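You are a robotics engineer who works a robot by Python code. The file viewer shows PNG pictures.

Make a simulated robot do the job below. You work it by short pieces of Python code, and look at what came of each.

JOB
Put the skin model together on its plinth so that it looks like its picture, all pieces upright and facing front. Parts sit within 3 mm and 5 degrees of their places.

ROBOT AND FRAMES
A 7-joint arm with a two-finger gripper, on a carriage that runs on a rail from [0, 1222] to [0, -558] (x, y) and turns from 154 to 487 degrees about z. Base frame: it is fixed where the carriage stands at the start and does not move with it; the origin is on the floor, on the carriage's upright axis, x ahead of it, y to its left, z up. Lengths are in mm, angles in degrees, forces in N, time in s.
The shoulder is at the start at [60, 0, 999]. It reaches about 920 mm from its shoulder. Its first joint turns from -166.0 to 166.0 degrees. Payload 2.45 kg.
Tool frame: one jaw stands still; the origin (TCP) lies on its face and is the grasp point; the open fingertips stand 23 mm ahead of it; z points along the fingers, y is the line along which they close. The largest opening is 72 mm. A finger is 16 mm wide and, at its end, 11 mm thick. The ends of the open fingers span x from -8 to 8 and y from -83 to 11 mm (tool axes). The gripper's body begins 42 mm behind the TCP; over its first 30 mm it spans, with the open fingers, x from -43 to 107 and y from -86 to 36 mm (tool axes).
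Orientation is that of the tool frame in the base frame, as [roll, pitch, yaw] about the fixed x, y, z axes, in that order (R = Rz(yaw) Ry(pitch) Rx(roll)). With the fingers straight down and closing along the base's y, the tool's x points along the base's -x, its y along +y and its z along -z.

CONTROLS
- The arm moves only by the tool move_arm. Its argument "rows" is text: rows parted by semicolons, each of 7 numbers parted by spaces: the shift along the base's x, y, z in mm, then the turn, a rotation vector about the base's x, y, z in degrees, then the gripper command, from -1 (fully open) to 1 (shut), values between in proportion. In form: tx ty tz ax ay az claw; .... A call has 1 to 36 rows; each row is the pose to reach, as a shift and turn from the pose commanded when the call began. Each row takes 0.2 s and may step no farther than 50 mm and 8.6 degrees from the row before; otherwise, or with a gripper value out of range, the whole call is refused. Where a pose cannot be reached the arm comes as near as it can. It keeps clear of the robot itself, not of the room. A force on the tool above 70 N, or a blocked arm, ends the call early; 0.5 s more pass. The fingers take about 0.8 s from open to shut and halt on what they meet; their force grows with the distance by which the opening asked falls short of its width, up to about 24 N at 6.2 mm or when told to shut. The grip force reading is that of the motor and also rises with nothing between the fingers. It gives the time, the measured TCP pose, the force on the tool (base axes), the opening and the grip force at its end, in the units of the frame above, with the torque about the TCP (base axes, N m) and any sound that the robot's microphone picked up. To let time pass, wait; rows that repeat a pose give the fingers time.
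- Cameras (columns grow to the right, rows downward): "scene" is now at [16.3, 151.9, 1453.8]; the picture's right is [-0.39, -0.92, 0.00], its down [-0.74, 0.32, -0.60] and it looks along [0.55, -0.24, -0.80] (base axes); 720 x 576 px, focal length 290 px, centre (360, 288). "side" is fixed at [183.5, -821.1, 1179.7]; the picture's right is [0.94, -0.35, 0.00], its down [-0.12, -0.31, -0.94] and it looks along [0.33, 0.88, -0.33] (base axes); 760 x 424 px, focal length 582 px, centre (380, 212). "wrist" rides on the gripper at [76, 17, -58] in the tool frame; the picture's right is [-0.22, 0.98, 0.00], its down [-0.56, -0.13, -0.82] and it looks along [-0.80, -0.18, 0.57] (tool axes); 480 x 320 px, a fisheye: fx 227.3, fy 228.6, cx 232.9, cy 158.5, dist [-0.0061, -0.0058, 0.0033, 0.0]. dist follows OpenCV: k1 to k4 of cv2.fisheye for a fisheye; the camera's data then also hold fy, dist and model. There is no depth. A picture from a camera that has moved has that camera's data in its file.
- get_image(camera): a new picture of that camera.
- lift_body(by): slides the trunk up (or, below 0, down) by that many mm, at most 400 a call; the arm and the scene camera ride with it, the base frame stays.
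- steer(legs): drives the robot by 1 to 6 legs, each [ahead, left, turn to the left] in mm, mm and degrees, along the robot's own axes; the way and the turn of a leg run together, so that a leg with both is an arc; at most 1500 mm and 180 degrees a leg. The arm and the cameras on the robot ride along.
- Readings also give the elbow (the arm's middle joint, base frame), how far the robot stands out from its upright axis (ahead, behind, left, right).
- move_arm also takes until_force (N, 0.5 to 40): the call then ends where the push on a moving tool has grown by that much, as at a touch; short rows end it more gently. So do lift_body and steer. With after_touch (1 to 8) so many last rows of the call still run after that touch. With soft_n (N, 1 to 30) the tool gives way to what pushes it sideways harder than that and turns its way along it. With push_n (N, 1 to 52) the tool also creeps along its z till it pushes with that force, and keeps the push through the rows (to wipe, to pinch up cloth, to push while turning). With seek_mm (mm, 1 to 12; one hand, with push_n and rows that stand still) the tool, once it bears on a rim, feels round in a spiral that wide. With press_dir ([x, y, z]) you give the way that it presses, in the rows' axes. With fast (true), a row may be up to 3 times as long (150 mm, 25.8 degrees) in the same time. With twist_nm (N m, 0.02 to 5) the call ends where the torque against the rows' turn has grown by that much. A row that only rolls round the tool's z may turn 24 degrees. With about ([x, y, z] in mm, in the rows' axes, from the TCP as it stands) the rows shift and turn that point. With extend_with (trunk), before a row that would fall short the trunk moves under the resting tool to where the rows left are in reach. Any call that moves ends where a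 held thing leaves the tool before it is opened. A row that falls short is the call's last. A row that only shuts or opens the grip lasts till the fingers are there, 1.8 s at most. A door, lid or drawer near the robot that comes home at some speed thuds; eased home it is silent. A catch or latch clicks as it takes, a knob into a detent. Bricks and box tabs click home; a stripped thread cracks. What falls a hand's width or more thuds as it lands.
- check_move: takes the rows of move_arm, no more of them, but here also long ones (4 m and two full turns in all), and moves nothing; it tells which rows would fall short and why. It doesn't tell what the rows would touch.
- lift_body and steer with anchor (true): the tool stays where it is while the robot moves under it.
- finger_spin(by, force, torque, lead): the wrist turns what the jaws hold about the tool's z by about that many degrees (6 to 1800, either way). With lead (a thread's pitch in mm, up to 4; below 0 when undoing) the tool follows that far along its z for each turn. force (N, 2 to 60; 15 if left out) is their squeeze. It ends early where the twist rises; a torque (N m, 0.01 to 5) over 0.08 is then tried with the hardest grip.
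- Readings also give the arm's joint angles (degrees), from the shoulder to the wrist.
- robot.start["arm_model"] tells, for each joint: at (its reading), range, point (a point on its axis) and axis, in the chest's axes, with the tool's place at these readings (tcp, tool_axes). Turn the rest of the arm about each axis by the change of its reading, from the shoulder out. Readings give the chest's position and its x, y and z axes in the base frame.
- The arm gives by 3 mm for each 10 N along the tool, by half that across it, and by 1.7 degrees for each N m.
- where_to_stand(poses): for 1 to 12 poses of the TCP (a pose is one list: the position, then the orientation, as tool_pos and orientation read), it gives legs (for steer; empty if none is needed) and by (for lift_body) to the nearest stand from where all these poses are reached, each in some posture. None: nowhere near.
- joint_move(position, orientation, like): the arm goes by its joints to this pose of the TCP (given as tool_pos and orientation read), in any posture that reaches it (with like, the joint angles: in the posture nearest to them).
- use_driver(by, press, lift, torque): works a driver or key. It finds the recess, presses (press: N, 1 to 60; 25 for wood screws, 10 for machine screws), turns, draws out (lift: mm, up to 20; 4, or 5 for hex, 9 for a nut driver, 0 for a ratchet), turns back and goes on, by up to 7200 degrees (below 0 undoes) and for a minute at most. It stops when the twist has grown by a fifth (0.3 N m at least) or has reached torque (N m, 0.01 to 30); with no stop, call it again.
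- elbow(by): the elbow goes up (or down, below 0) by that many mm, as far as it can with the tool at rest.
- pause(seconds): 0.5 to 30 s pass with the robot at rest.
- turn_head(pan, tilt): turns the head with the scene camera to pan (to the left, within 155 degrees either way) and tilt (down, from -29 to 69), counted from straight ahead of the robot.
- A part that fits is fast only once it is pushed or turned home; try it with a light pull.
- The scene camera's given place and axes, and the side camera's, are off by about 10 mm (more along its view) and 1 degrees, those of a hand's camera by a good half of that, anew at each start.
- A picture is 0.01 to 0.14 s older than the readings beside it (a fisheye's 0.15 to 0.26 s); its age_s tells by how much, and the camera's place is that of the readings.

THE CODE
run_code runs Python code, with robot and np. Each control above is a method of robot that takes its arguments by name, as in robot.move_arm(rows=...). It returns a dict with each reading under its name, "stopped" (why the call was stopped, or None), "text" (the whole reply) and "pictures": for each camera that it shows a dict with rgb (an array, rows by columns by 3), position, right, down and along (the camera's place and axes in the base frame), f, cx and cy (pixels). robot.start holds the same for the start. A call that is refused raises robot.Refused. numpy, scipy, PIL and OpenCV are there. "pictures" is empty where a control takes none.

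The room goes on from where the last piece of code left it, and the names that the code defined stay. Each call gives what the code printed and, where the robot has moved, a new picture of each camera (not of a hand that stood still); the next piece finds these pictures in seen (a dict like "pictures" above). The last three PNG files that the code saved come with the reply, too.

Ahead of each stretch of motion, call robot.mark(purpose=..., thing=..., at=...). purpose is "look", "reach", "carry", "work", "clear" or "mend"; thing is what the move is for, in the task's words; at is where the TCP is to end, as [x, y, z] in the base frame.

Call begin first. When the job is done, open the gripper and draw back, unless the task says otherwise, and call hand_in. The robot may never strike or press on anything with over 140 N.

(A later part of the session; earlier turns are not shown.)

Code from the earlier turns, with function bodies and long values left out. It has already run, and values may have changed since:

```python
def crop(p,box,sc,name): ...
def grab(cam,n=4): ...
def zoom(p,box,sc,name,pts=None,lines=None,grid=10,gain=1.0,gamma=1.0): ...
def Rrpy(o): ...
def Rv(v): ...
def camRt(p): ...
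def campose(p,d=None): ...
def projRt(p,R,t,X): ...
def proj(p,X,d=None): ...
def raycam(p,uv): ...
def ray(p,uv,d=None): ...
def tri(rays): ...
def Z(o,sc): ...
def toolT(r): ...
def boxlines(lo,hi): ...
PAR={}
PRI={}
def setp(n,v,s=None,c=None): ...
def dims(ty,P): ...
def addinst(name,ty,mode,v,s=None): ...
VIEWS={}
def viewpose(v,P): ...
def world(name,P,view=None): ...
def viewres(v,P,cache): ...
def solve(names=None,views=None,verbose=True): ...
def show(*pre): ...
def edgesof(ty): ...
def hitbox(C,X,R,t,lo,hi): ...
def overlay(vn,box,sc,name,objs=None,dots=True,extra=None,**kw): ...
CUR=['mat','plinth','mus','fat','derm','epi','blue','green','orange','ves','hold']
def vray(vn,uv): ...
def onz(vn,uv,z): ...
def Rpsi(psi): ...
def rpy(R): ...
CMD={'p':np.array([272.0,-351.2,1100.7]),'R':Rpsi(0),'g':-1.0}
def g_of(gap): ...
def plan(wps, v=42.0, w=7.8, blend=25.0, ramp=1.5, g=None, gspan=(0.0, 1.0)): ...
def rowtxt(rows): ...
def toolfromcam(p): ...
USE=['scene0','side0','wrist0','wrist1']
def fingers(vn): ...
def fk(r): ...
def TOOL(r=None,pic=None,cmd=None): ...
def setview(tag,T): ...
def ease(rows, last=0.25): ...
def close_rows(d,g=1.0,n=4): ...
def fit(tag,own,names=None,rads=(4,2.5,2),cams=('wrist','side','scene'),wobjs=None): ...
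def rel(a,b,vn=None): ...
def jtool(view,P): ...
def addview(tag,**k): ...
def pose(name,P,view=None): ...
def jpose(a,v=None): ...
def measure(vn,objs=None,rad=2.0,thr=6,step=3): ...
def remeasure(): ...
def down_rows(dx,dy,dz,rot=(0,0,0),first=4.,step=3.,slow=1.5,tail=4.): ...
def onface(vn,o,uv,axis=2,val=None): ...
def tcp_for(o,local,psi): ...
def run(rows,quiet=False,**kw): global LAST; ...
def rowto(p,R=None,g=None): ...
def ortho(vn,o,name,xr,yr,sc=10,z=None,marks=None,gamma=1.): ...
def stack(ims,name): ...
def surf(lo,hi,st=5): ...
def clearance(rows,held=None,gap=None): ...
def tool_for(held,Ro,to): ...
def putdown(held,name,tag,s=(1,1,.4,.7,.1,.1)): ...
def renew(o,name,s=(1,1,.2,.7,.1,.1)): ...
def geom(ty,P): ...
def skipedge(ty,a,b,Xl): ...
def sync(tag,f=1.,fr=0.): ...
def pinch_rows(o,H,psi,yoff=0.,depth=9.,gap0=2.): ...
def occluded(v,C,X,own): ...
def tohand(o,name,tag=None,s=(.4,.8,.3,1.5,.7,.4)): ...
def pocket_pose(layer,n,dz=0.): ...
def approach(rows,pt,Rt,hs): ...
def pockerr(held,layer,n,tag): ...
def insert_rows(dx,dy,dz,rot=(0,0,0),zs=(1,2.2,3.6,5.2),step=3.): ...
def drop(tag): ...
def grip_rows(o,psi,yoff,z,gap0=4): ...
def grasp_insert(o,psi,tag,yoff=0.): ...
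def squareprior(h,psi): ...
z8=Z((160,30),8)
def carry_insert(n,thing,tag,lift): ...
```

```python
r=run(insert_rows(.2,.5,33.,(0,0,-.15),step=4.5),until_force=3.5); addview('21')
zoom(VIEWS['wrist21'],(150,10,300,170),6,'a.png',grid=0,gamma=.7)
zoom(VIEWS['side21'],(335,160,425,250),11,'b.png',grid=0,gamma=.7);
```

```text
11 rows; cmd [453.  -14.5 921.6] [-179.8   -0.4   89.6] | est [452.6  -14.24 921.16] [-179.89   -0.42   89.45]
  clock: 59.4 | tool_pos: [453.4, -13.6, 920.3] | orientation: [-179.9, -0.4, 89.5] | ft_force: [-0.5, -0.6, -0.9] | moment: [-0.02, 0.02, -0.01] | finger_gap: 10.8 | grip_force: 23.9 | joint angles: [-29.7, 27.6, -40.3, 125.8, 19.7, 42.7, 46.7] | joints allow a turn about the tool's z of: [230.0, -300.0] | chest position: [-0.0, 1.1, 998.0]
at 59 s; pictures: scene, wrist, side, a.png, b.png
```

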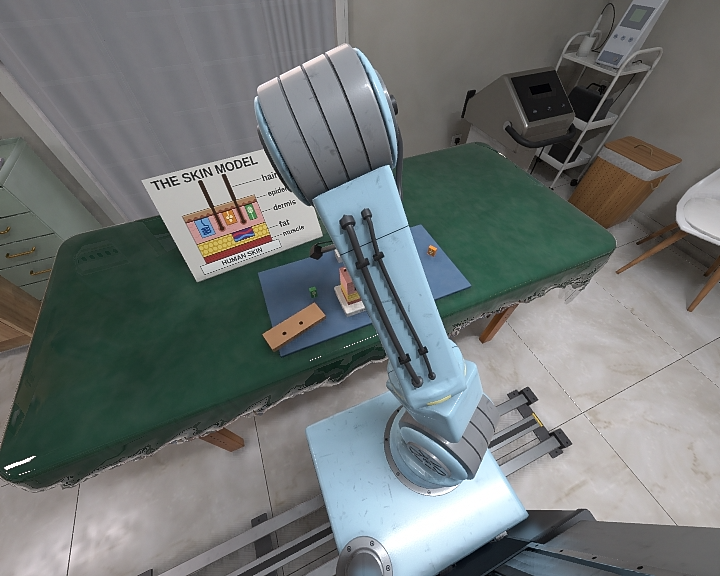

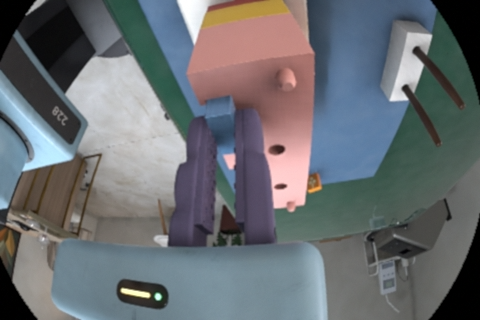

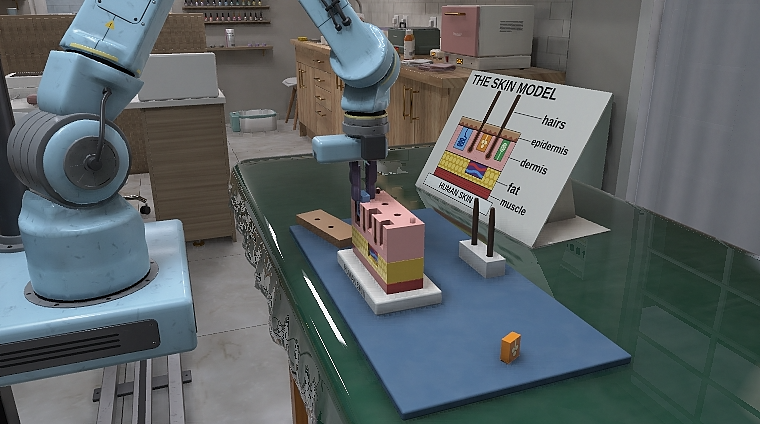

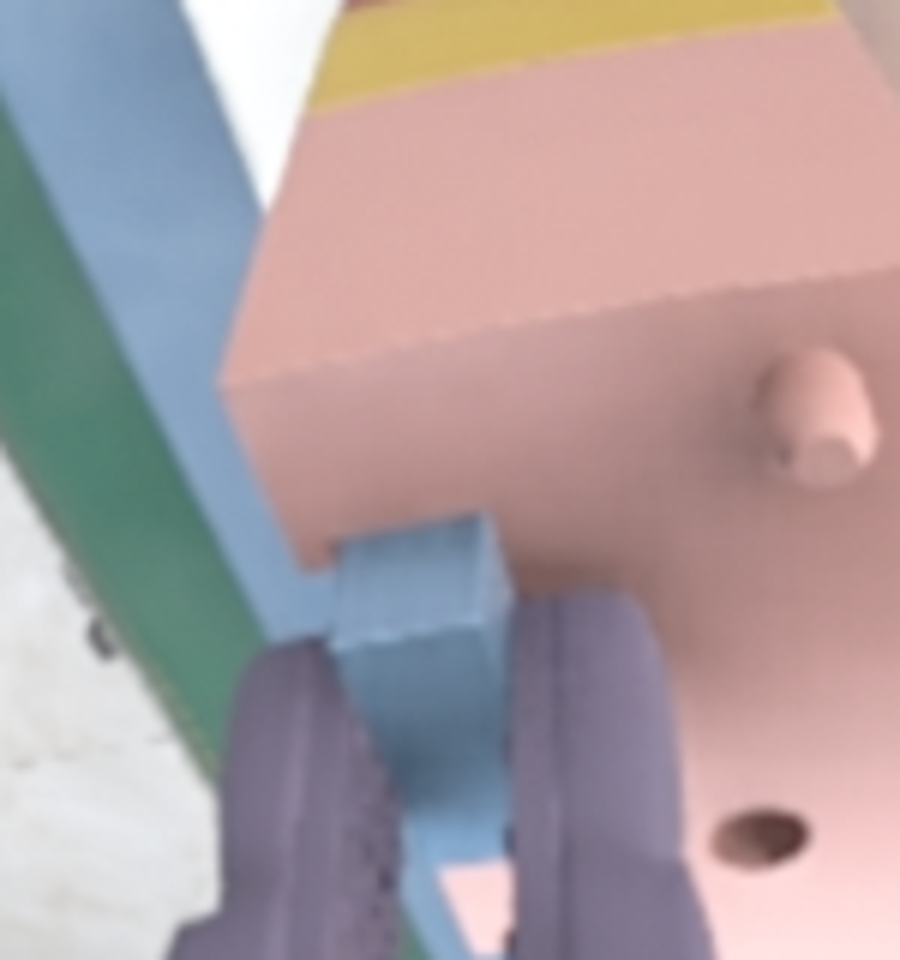

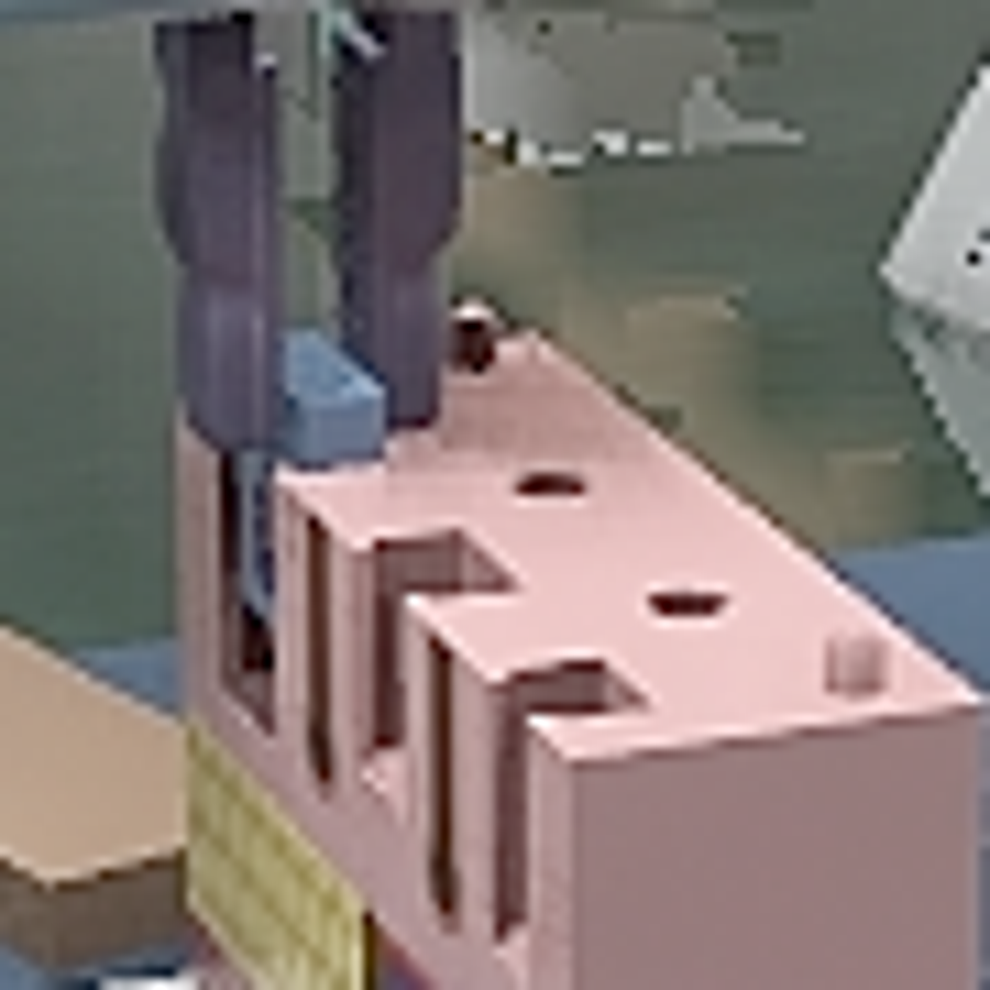

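```python
def release_insert(n,thing,tag):
    robot.mark(purpose='clear',thing=thing,at=(CMD['p']+[1,0,25]).round(1).tolist())
    r=run([[0,0,0,0,0,0,g_of(20)],[1.2,0,.3,0,0,0,g_of(26)]])
    CUR.remove(n+'H'); addview(tag)
    zoom(VIEWS['wrist'+tag],(150,40,310,200),6,'a.png',grid=0,gamma=.7)
    zoom(VIEWS['side'+tag],(335,160,425,250),11,'b.png',grid=0,gamma=.7)
release_insert('blue','sweat gland block','22')
```

```text
2 rows; cmd [454.2 -14.5 921.9] [-179.8   -0.4   89.6] | est [453.84 -14.38 921.34] [-179.9    -0.43   89.52]
  clock: 60.6 | tool_pos: [455.0, -15.1, 921.3] | orientation: [-179.9, -0.4, 89.6] | ft_force: [-0.3, 0.3, -0.2] | moment: [0.02, -0.02, -0.03] | finger_gap: 26.1 | grip_force: 0.1 | joint angles: [-29.7, 27.7, -40.3, 125.6, 19.7, 42.8, 46.7] | joints allow a turn about the tool's z of: [230.0, -300.0] | chest position: [-0.1, 1.1, 998.0]
at 61 s; pictures: scene, wrist, side, a.png, b.png
```

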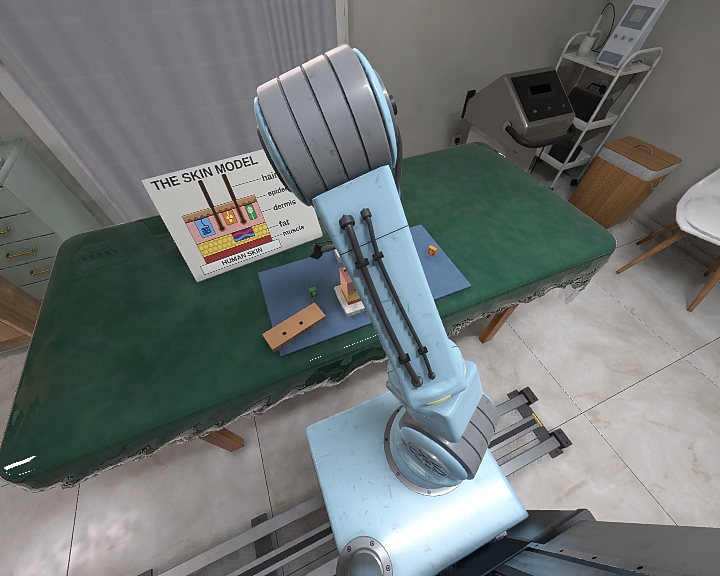

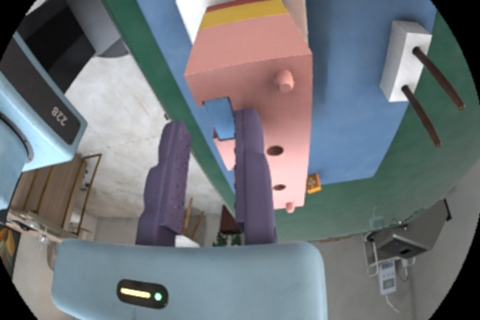

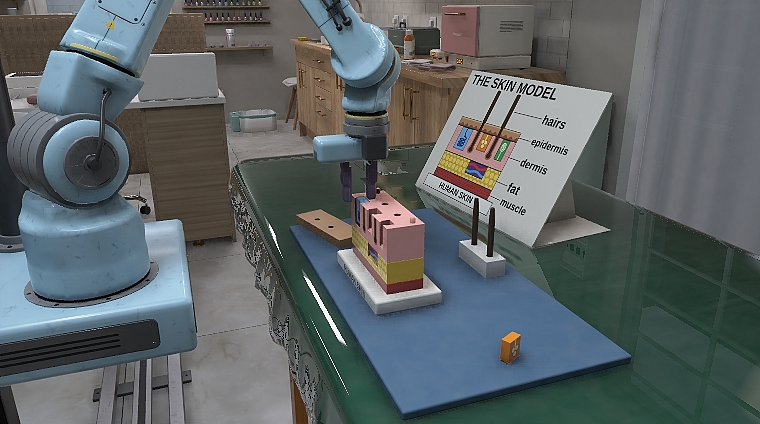

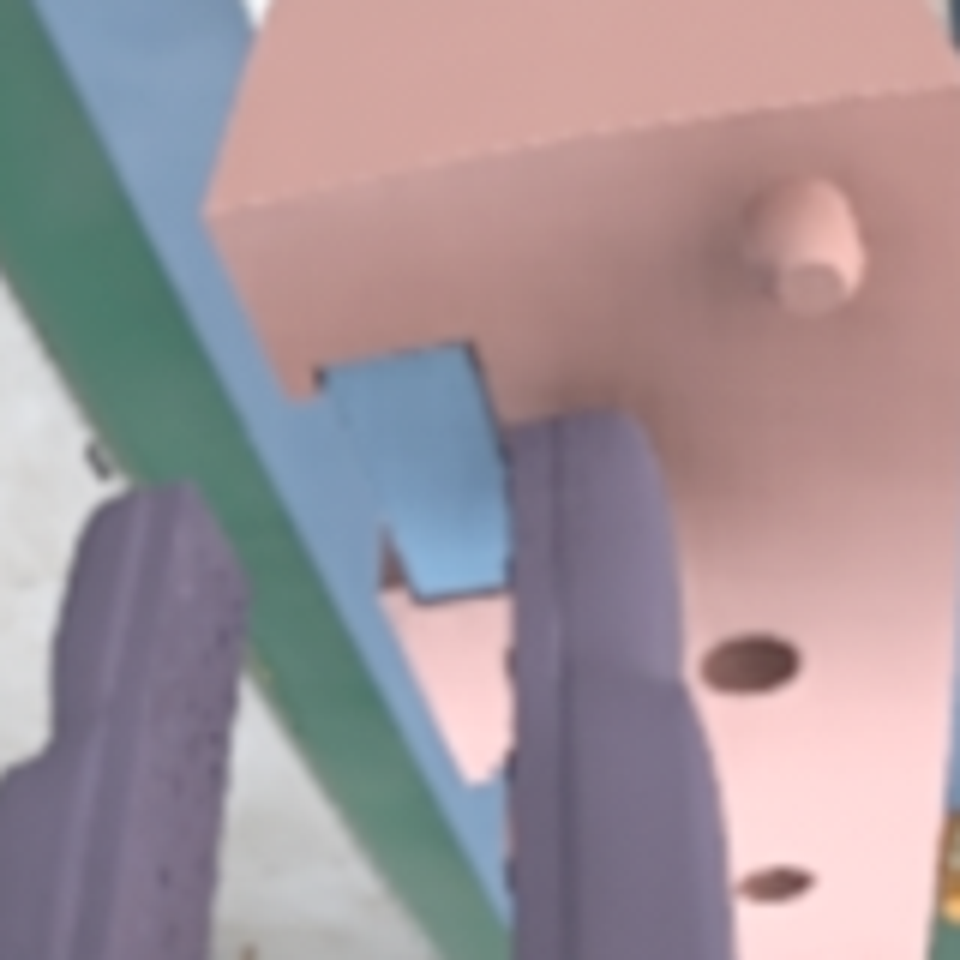

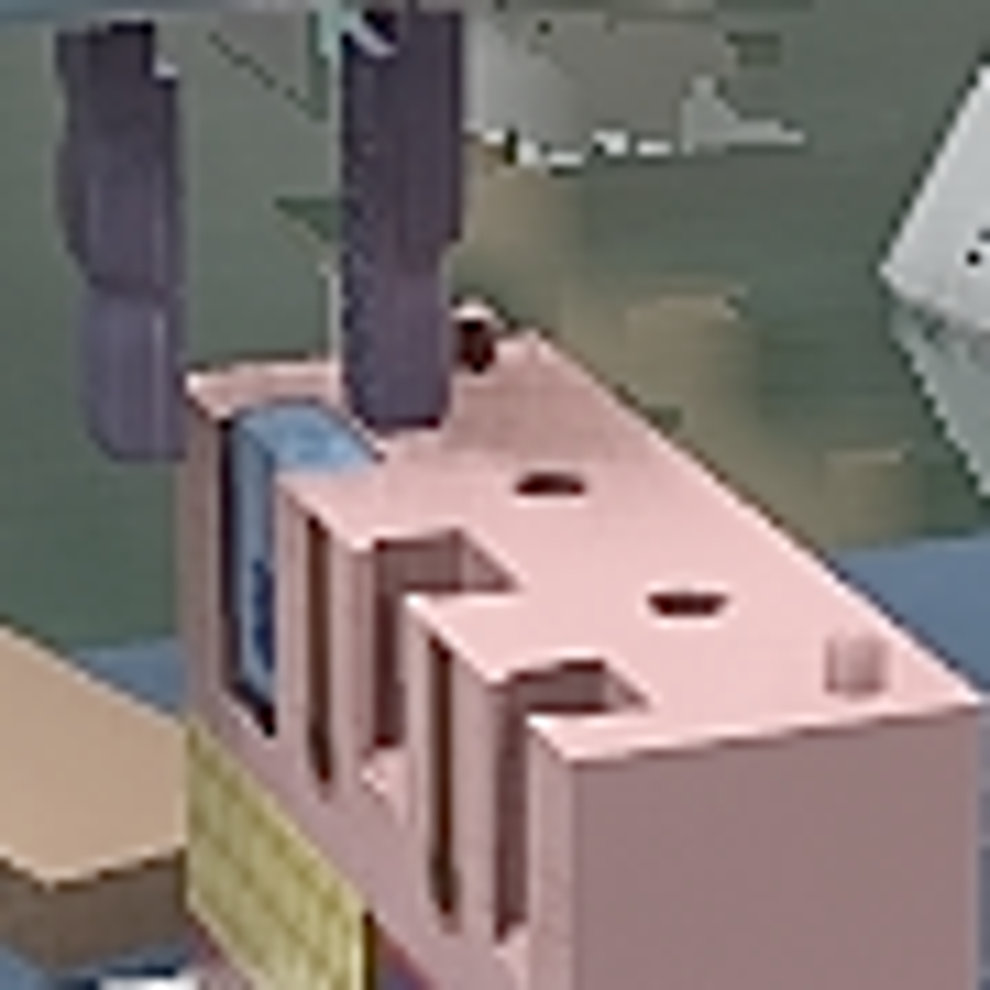

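```python
pg,Rg=tcp_for('green',[6+2.5,0,34.5-9+23],-90); p0=CMD['p'].copy(); print(pg,PAR['x_green'])
rows=approach(plan([(p0+[0,0,30],None),(np.r_[pg[:2],p0[2]+24],Rg),(pg+[0,0,26],None)],blend=[14,60]),pg,Rg,[22.6,22])
b=clearance(rows); assert min(v[0] for k,v in b.items() if k!='dermP')>7
robot.mark(purpose='reach',thing='nerve ending block',at=pg.round(1).tolist())
r=run(rows); addview('23'); PRI['j_23'][1][:3]=[.8,.8,1.5]
fit('23',[],cams=('wrist',),rads=(3,2),wobjs=[k for k in CUR if k!='green'])
fit('23',['green'],cams=('wrist',),rads=(2,1.5),names=['d_green']); solve(views=USE,verbose=False)
show('x_dermP','x_green','d_green','j_23'); print(jtool(VIEWS['wrist23'],PAR)[1]-CMD['p'])
overlay('wrist23',(150,30,290,170),8,'a.png',grid=0,gamma=.7)
```

```text
[528.69209958  92.00769011 826.42845571] [520.19614218  91.74556815   1.76716039]
clearance {'dermP': (4.2, 0.25), 'dermPpL': (11.3, 1.25), 'green': (13.5, 9.0)}
9 rows; cmd [528.7  92.  848.4] [180.    0.   91.8] | est [528.51  93.4  848.93] [-179.92   -0.19   91.78]
  clock: 62.8 | tool_pos: [528.9, 92.3, 848.8] | orientation: [-179.9, -0.2, 91.8] | ft_force: [-0.4, 0.3, 0.0] | moment: [0.02, -0.03, -0.02] | finger_gap: 26.1 | grip_force: 0.1 | joint angles: [-35.1, 43.3, -33.3, 111.5, 27.9, 43.0, 53.7] | joints allow a turn about the tool's z of: [210.0, -300.0] | chest position: [-0.1, 1.1, 998.5]
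d_green [11.9  17.92 33.68] +- [0.17 0.22 0.27]
x_green [520.16  91.09  -0.92] +- [0.18 0.3  0.72]
x_dermP [464.9  -62.36 848.05   0.01   0.02  -0.04] +- [0.13 0.23 0.15 0.06 0.05 0.08]
j_23 [ 0.43 -0.52  0.3   0.02 -0.01  0.03] +- [0.17 0.22 0.18 0.04 0.04 0.04]
[0.31174188 0.38553124 0.62898574]
at 63 s; pictures: scene, wrist, side, a.png
```

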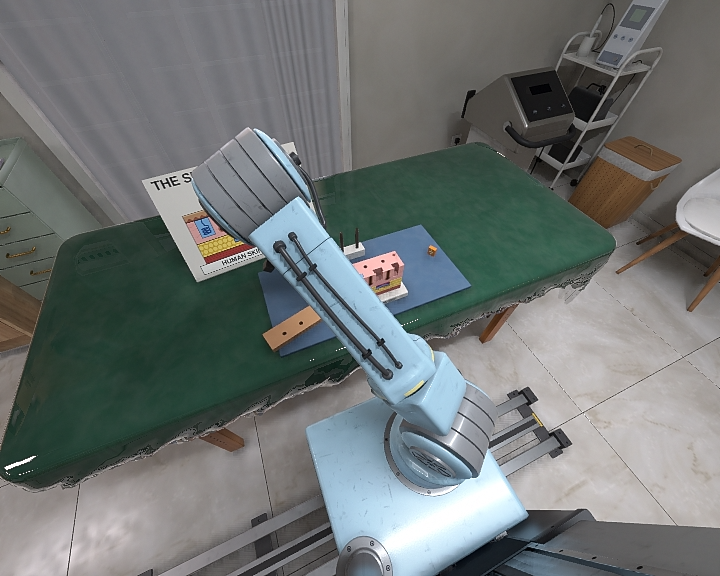

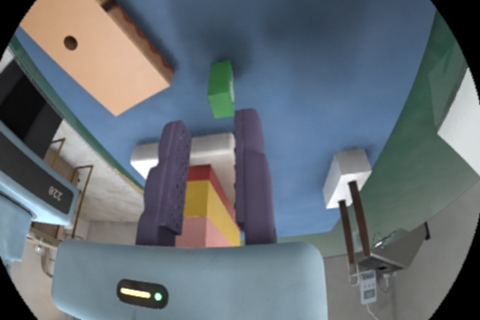

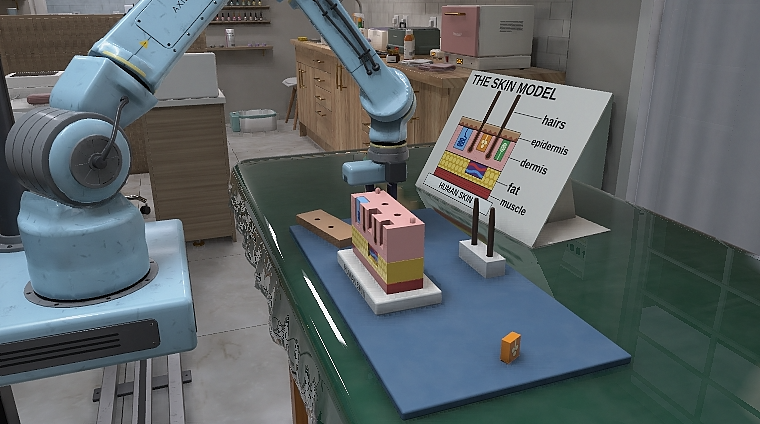

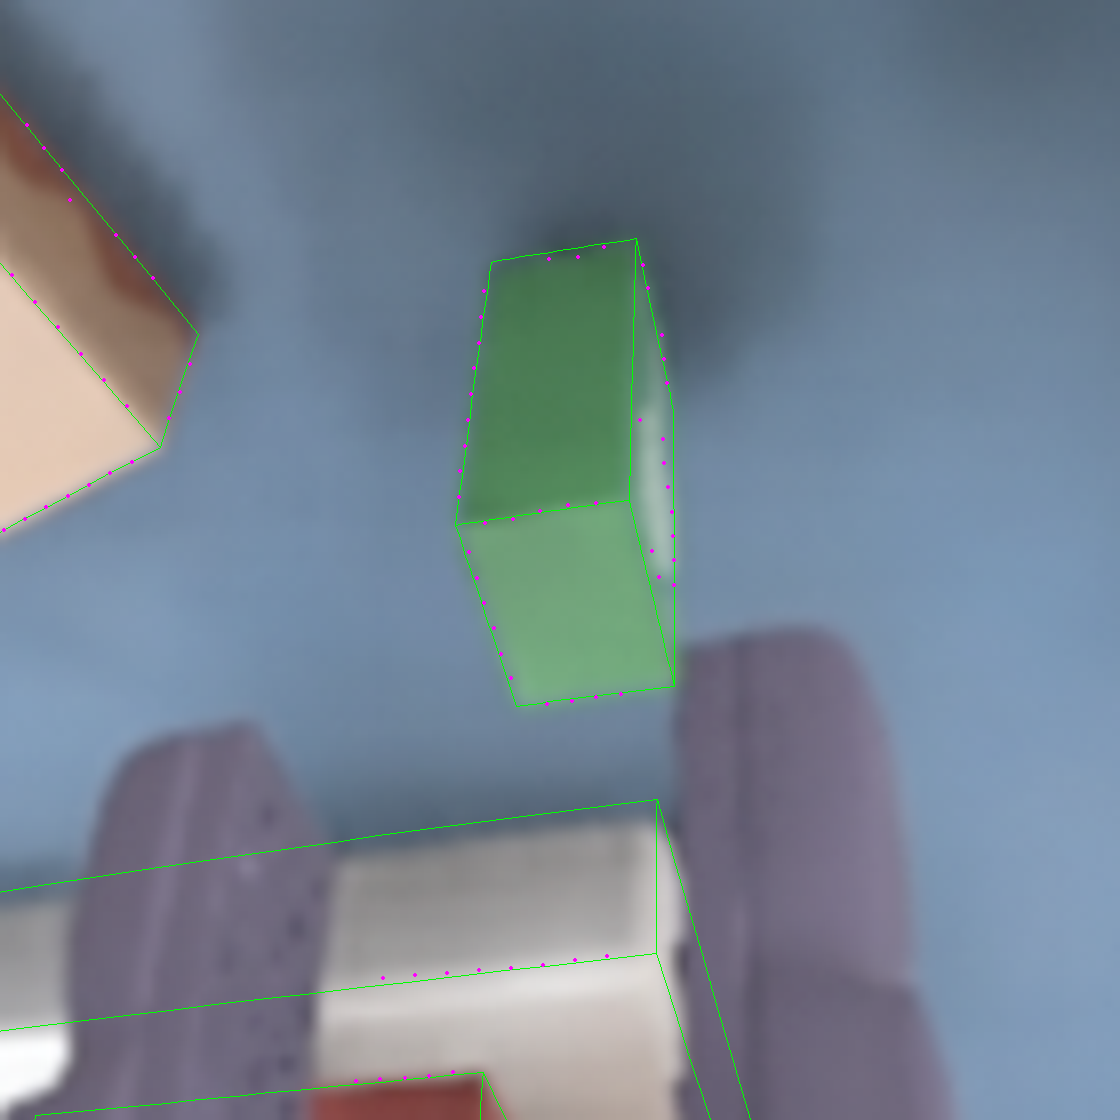

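```python
sync('23',.7,.5)
def grasp_insert(o,psi,tag,yoff=0.):
    rows=pinch_rows(o,PAR['d_'+o][2],psi,yoff,gap0=2.5); b=clearance(rows[:-1]); assert min([99]+[v[0] for k,v in b.items() if k!=o])>7
    r=run(rows); assert 9.5<r['finger_gap']<13
    addview(tag); PRI['j_'+tag][1][:3]=[.7,.7,.8]
    fit(tag,[],cams=('wrist',),wobjs=[k for k in CUR if k!=o])
    tohand(o,o+'H',tag); v=PRI['x_'+o+'H'][0]; setp('x_'+o+'H',[v[0],-5.6,v[2],-psi,0,v[5]],[.3,.3,.25,.4,.4,.25])
    for c in('wrist','side','scene'): VIEWS[c+tag]['objs']=list(CUR)
    fit(tag,[o+'H'],cams=('wrist',),rads=(1.8,1.5)); show('x_'+o+'H','j_'+tag)
    overlay('wrist'+tag,(160,30,290,180),8,'a.png',grid=0,gamma=.7)
grasp_insert('green',-90,'24')
```

```text
sync [0.31 0.39 0.63] [0.2  0.07 0.05]
clearance {'dermP': (28.9, 0.25), 'epi': (10.2, 4.0), 'green': (0.1, 6.0)}
7 rows; cmd [526.2  91.  825.6] [180.    0.   89.1] | est [525.14  91.98 825.77] [-179.92   -0.12   89.27]
  clock: 64.9 | tool_pos: [525.0, 90.4, 826.5] | orientation: [-179.9, 0.0, 89.3] | ft_force: [-0.5, 0.4, 0.2] | moment: [0.0, 0.05, 0.0] | finger_gap: 10.9 | grip_force: 24.1 | joint angles: [-34.0, 45.5, -31.7, 112.4, 31.9, 39.8, 54.2] | joints allow a turn about the tool's z of: [200.0, -310.0] | chest position: [-0.1, 1.1, 998.5]
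greenH prior [ 0.37 -5.64 47.91 89.82 -0.07 -0.13]
j_24 [ 0.35 -1.11  0.1   0.01 -0.   -0.01] +- [0.1  0.13 0.14 0.04 0.04 0.04]
x_greenH [ 0.08 -6.17 47.45 89.7   0.56  0.03] +- [0.19 0.12 0.18 0.37 0.25 0.2 ]
at 65 s; pictures: scene, wrist, side, a.png
```

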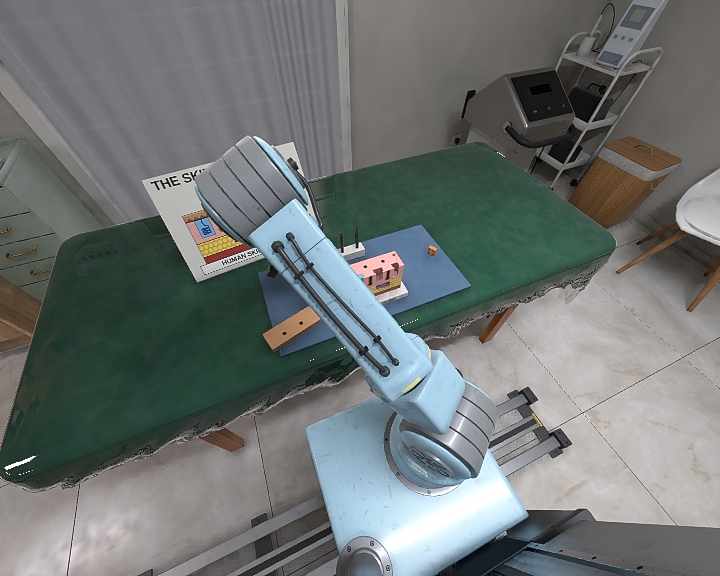

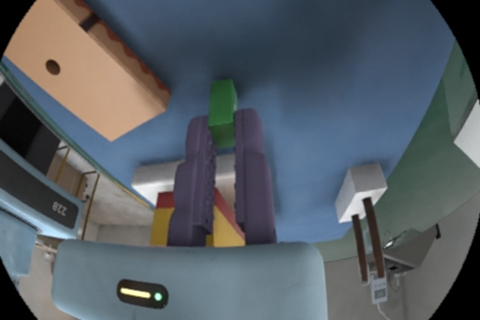

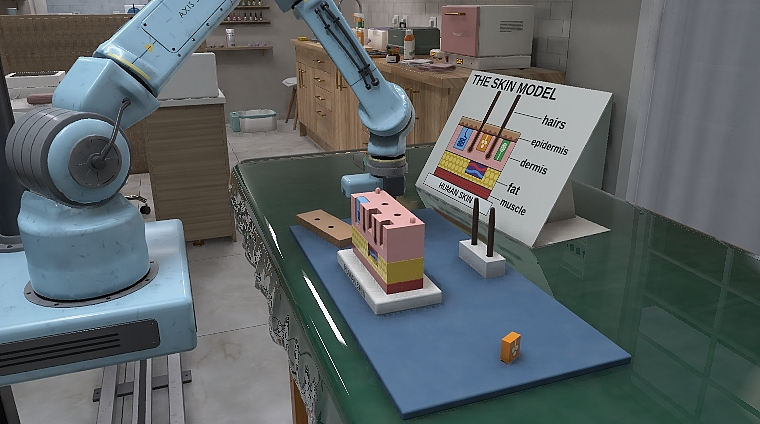

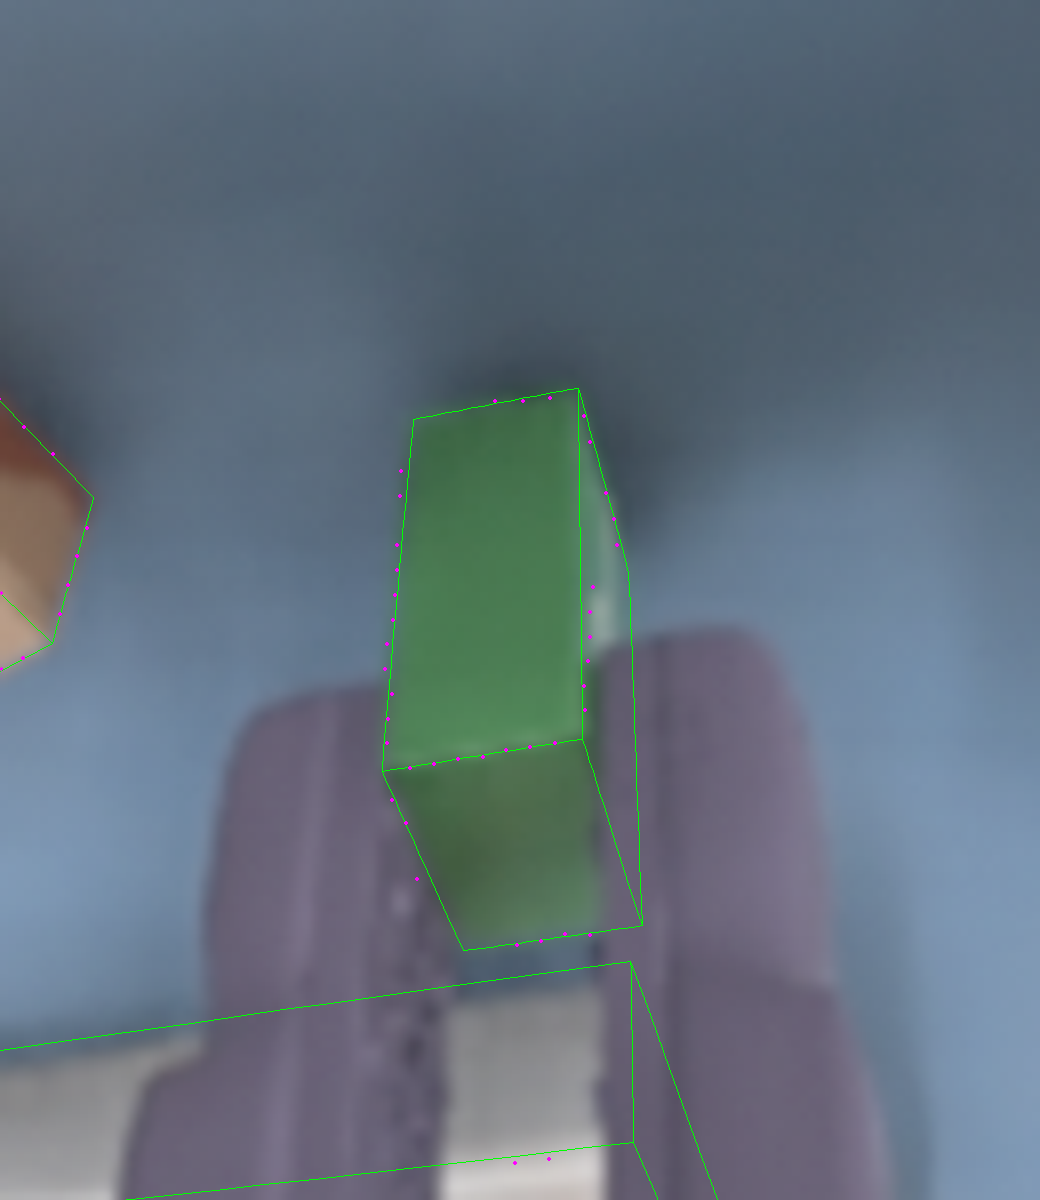

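```python
setp('x_greenH',[.25,-5.75,47.8,90,0,-.05],[.25,.25,.25,.3,.25,.2])
sync('24',.8,.6)
e,a=carry_insert('green','nerve ending block','25',np.array([-3,-5]))
```

```text
sync [-0.31 -0.47  0.21] [0.13 0.07 0.18]
[ 452.85047761 -120.67174231  945.84505886] [180.          -0.05        90.00990939]
clearance {'dermP': (3.1, 16.0), 'dermPpL': (16.3, 6.75), 'dermPpR': (21.3, 16.0), 'epi': (19.8, 0.25)}
16 rows; cmd [ 452.9 -120.7  948.9] [180.   -0.1  90. ] | est [ 452.73 -120.11  948.  ] [-179.81    0.04   89.77]
  clock: 68.2 | tool_pos: [452.1, -119.6, 947.9] | orientation: [-179.8, 0.0, 89.7] | ft_force: [0.1, -0.1, -0.8] | moment: [0.01, 0.01, 0.01] | finger_gap: 10.9 | grip_force: 23.9 | joint angles: [-17.4, 26.9, -43.7, 121.1, 14.6, 49.3, 33.1] | joints allow a turn about the tool's z of: [250.0, -280.0] | chest position: [0.6, -0.3, 997.4]
off pocket [-0.34  0.68  4.03] [ 0.04  0.74 -0.43] | true-cmd [0.15 0.64 0.58]
off pocket [-0.45  0.6   4.04] [ 0.    0.93 -0.47] | true-cmd [0.05 0.66 0.58]
k_x [-11.2  -24.35] +- [0.03 0.1 ]
k_green [-57.74  19.14  36.  ] +- [0.18 0.33 1.  ]
x_dermP [464.91 -62.37 847.99   0.03   0.05  -0.04] +- [0.12 0.2  0.14 0.05 0.05 0.08]
x_greenH [ 0.22 -6.08 47.53 89.8   0.76  0.07] +- [0.16 0.11 0.19 0.25 0.16 0.17]
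j_25 [ 0.12  0.29  1.2  -0.03 -0.02 -0.  ] +- [0.16 0.25 0.18 0.04 0.04 0.04]
at 68 s; pictures: scene, wrist, side, a.png, c.png, b.png
```

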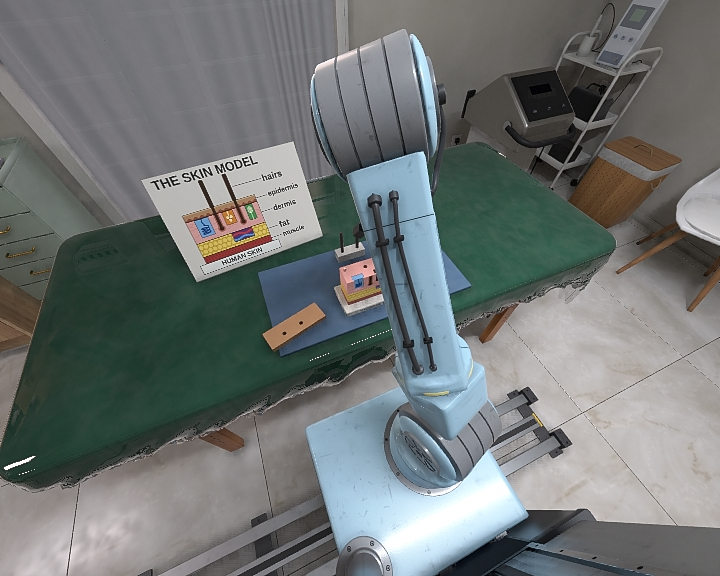

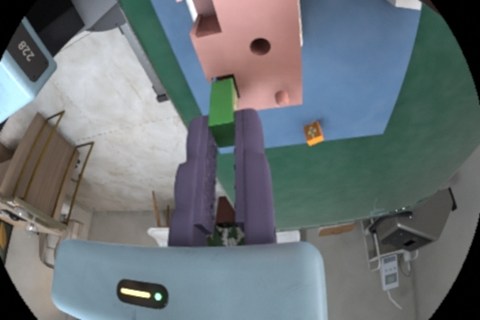

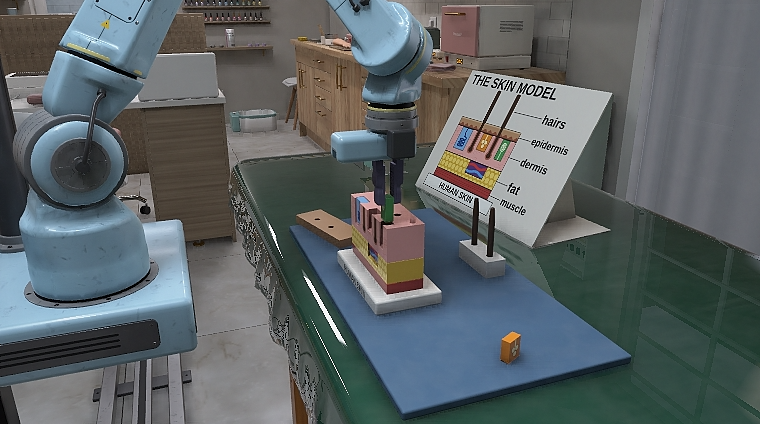

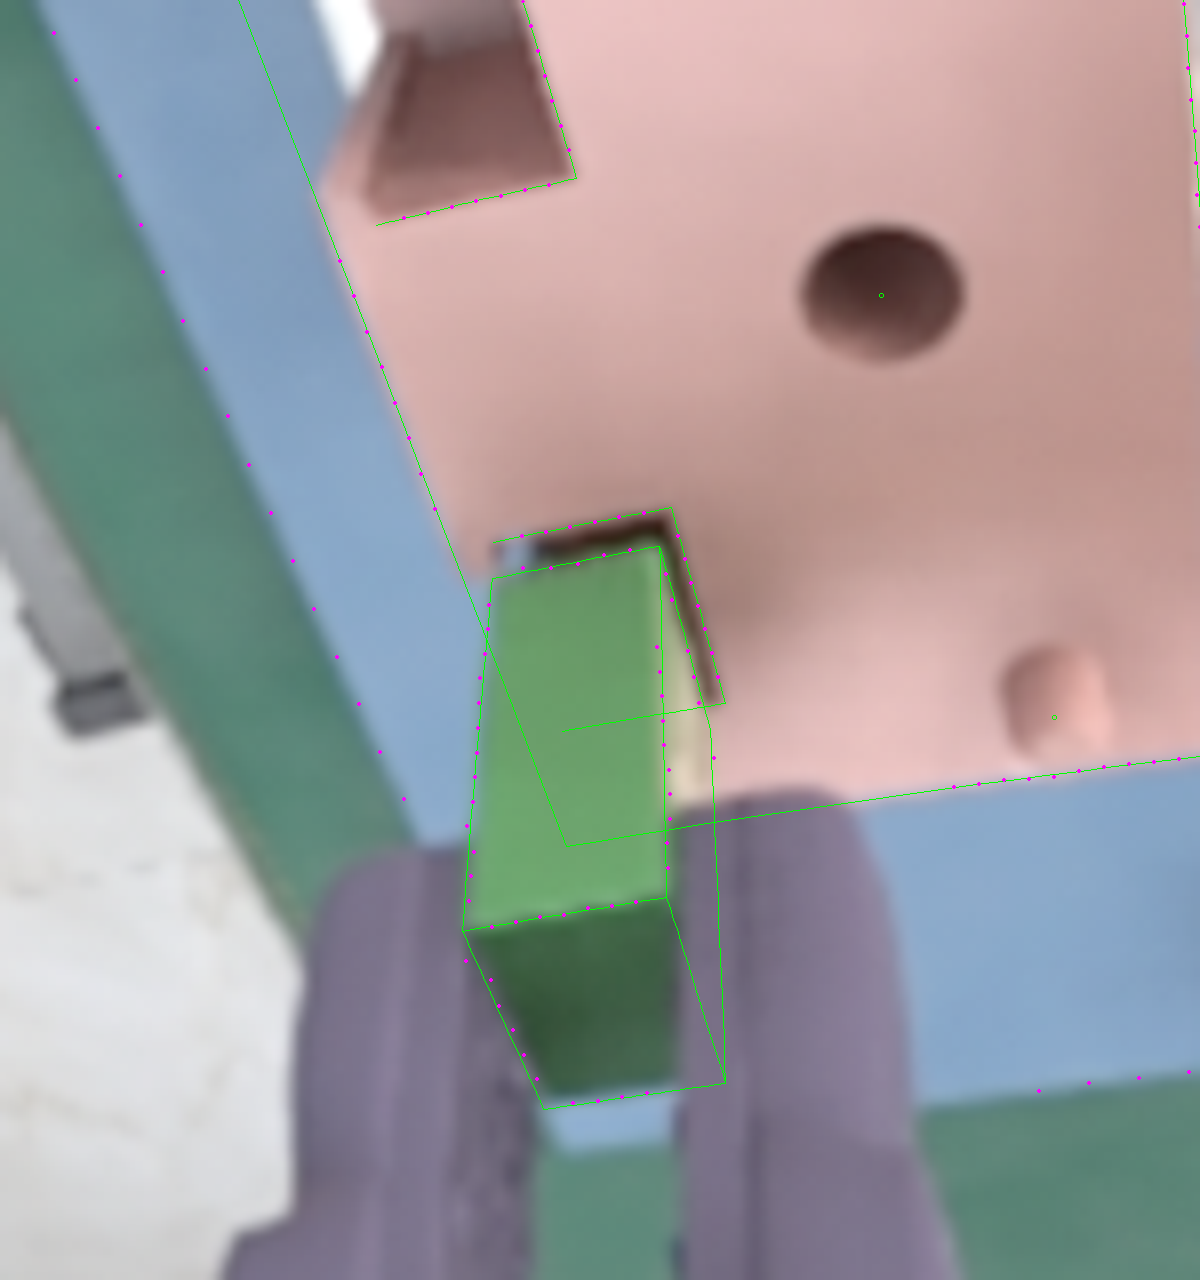

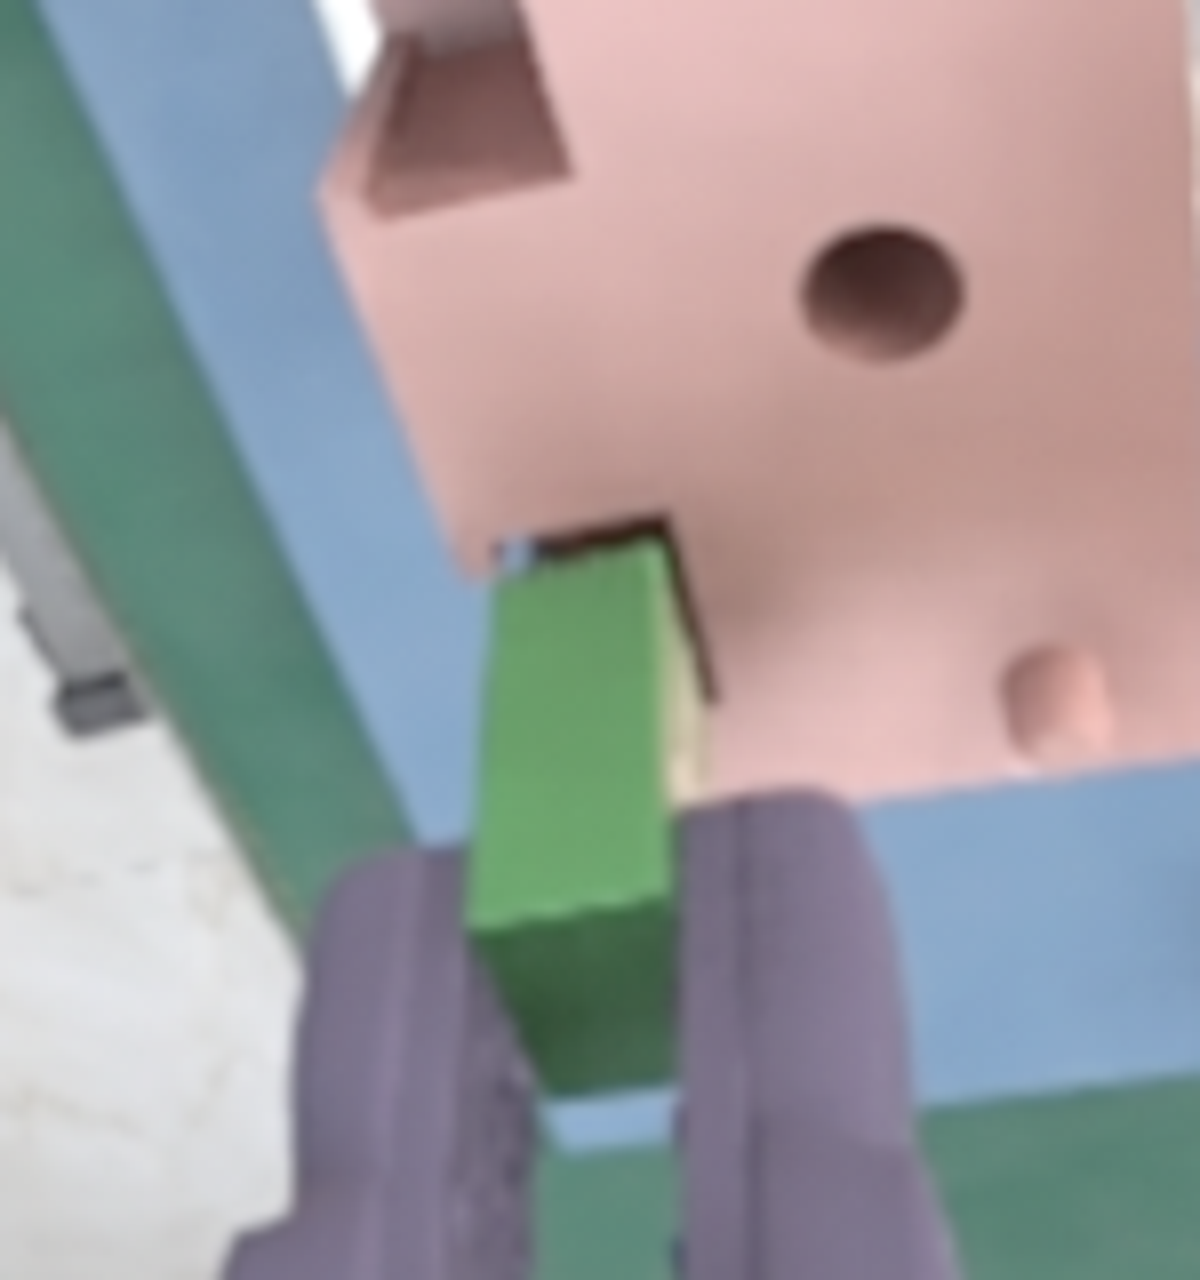

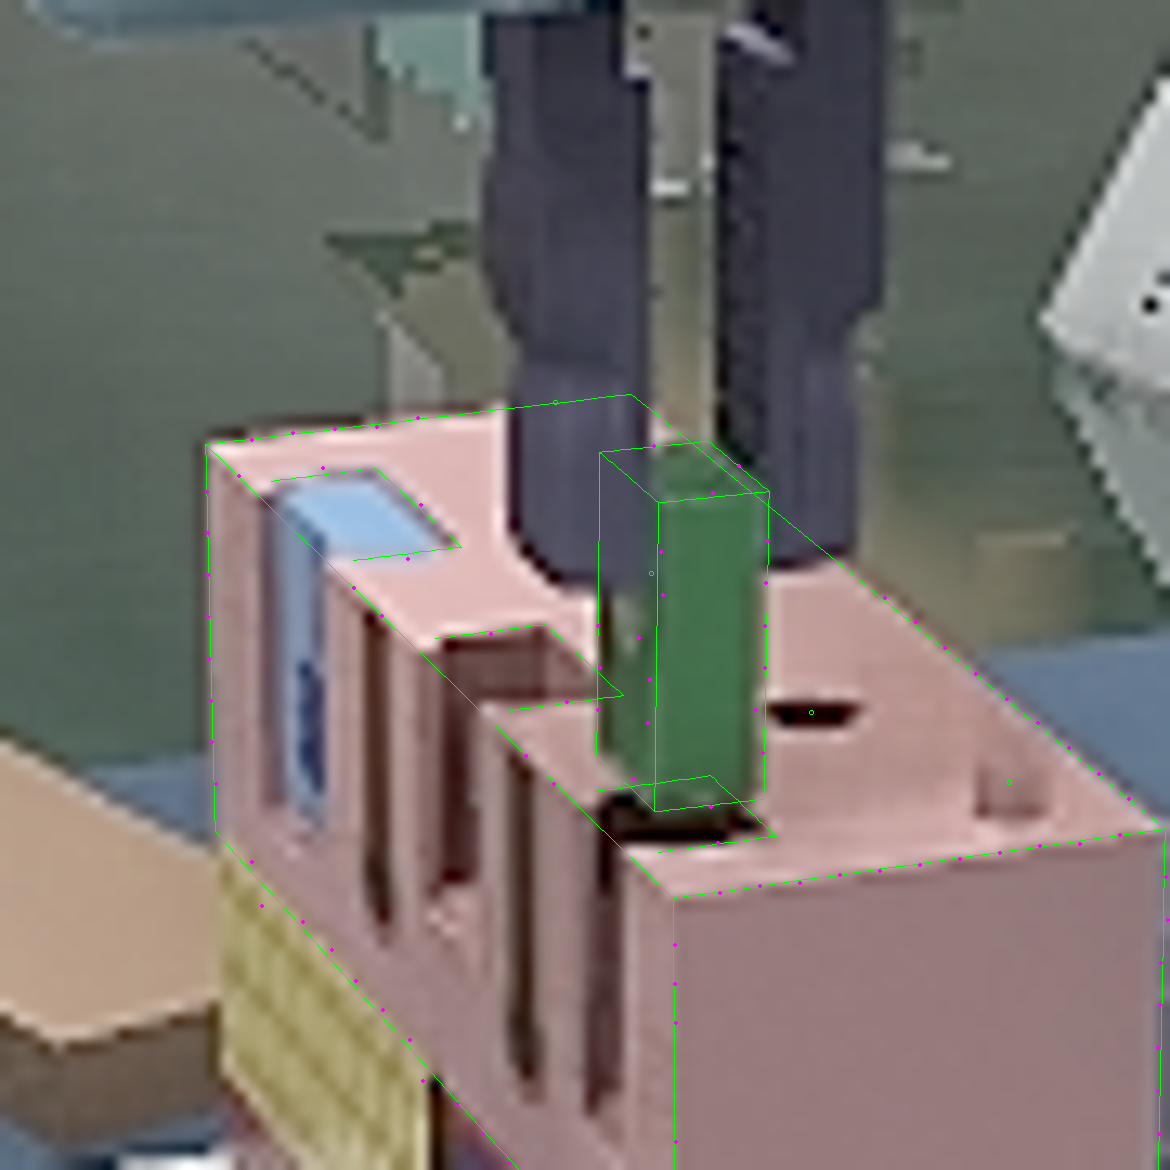

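```python
r=run(insert_rows(.1,-.35,27.,(0,-.35,.25),step=4.5),until_force=3.5)
if not r['stopped']: release_insert('green','nerve ending block','26')
```

```text
10 rows; cmd [ 453.  -121.   921.9] [179.7  -0.   90.3] | est [ 452.73 -121.38  921.27] [179.71   0.27  90.3 ]
  clock: 70.4 | tool_pos: [451.7, -121.1, 921.6] | orientation: [179.7, 0.3, 90.3] | ft_force: [-0.7, 0.1, 0.5] | moment: [-0.05, 0.0, -0.04] | finger_gap: 10.9 | grip_force: 24.5 | joint angles: [-14.8, 29.4, -40.7, 122.8, 19.7, 44.1, 30.8] | joints allow a turn about the tool's z of: [250.0, -280.0] | chest position: [0.7, -0.5, 997.5]
2 rows; cmd [ 454.2 -121.   922.2] [179.7  -0.   90.3] | est [ 454.33 -120.77  921.34] [179.68   0.26  90.34]
  clock: 71.5 | tool_pos: [454.9, -120.3, 921.8] | orientation: [179.7, 0.3, 90.3] | ft_force: [-0.1, 0.1, 1.0] | moment: [-0.01, 0.0, -0.05] | finger_gap: 26.1 | grip_force: 0.0 | joint angles: [-14.9, 29.5, -40.7, 122.6, 19.7, 44.2, 30.9] | joints allow a turn about the tool's z of: [250.0, -280.0] | chest position: [0.6, -0.5, 997.5]
at 72 s; pictures: scene, wrist, side, a.png, b.png
```

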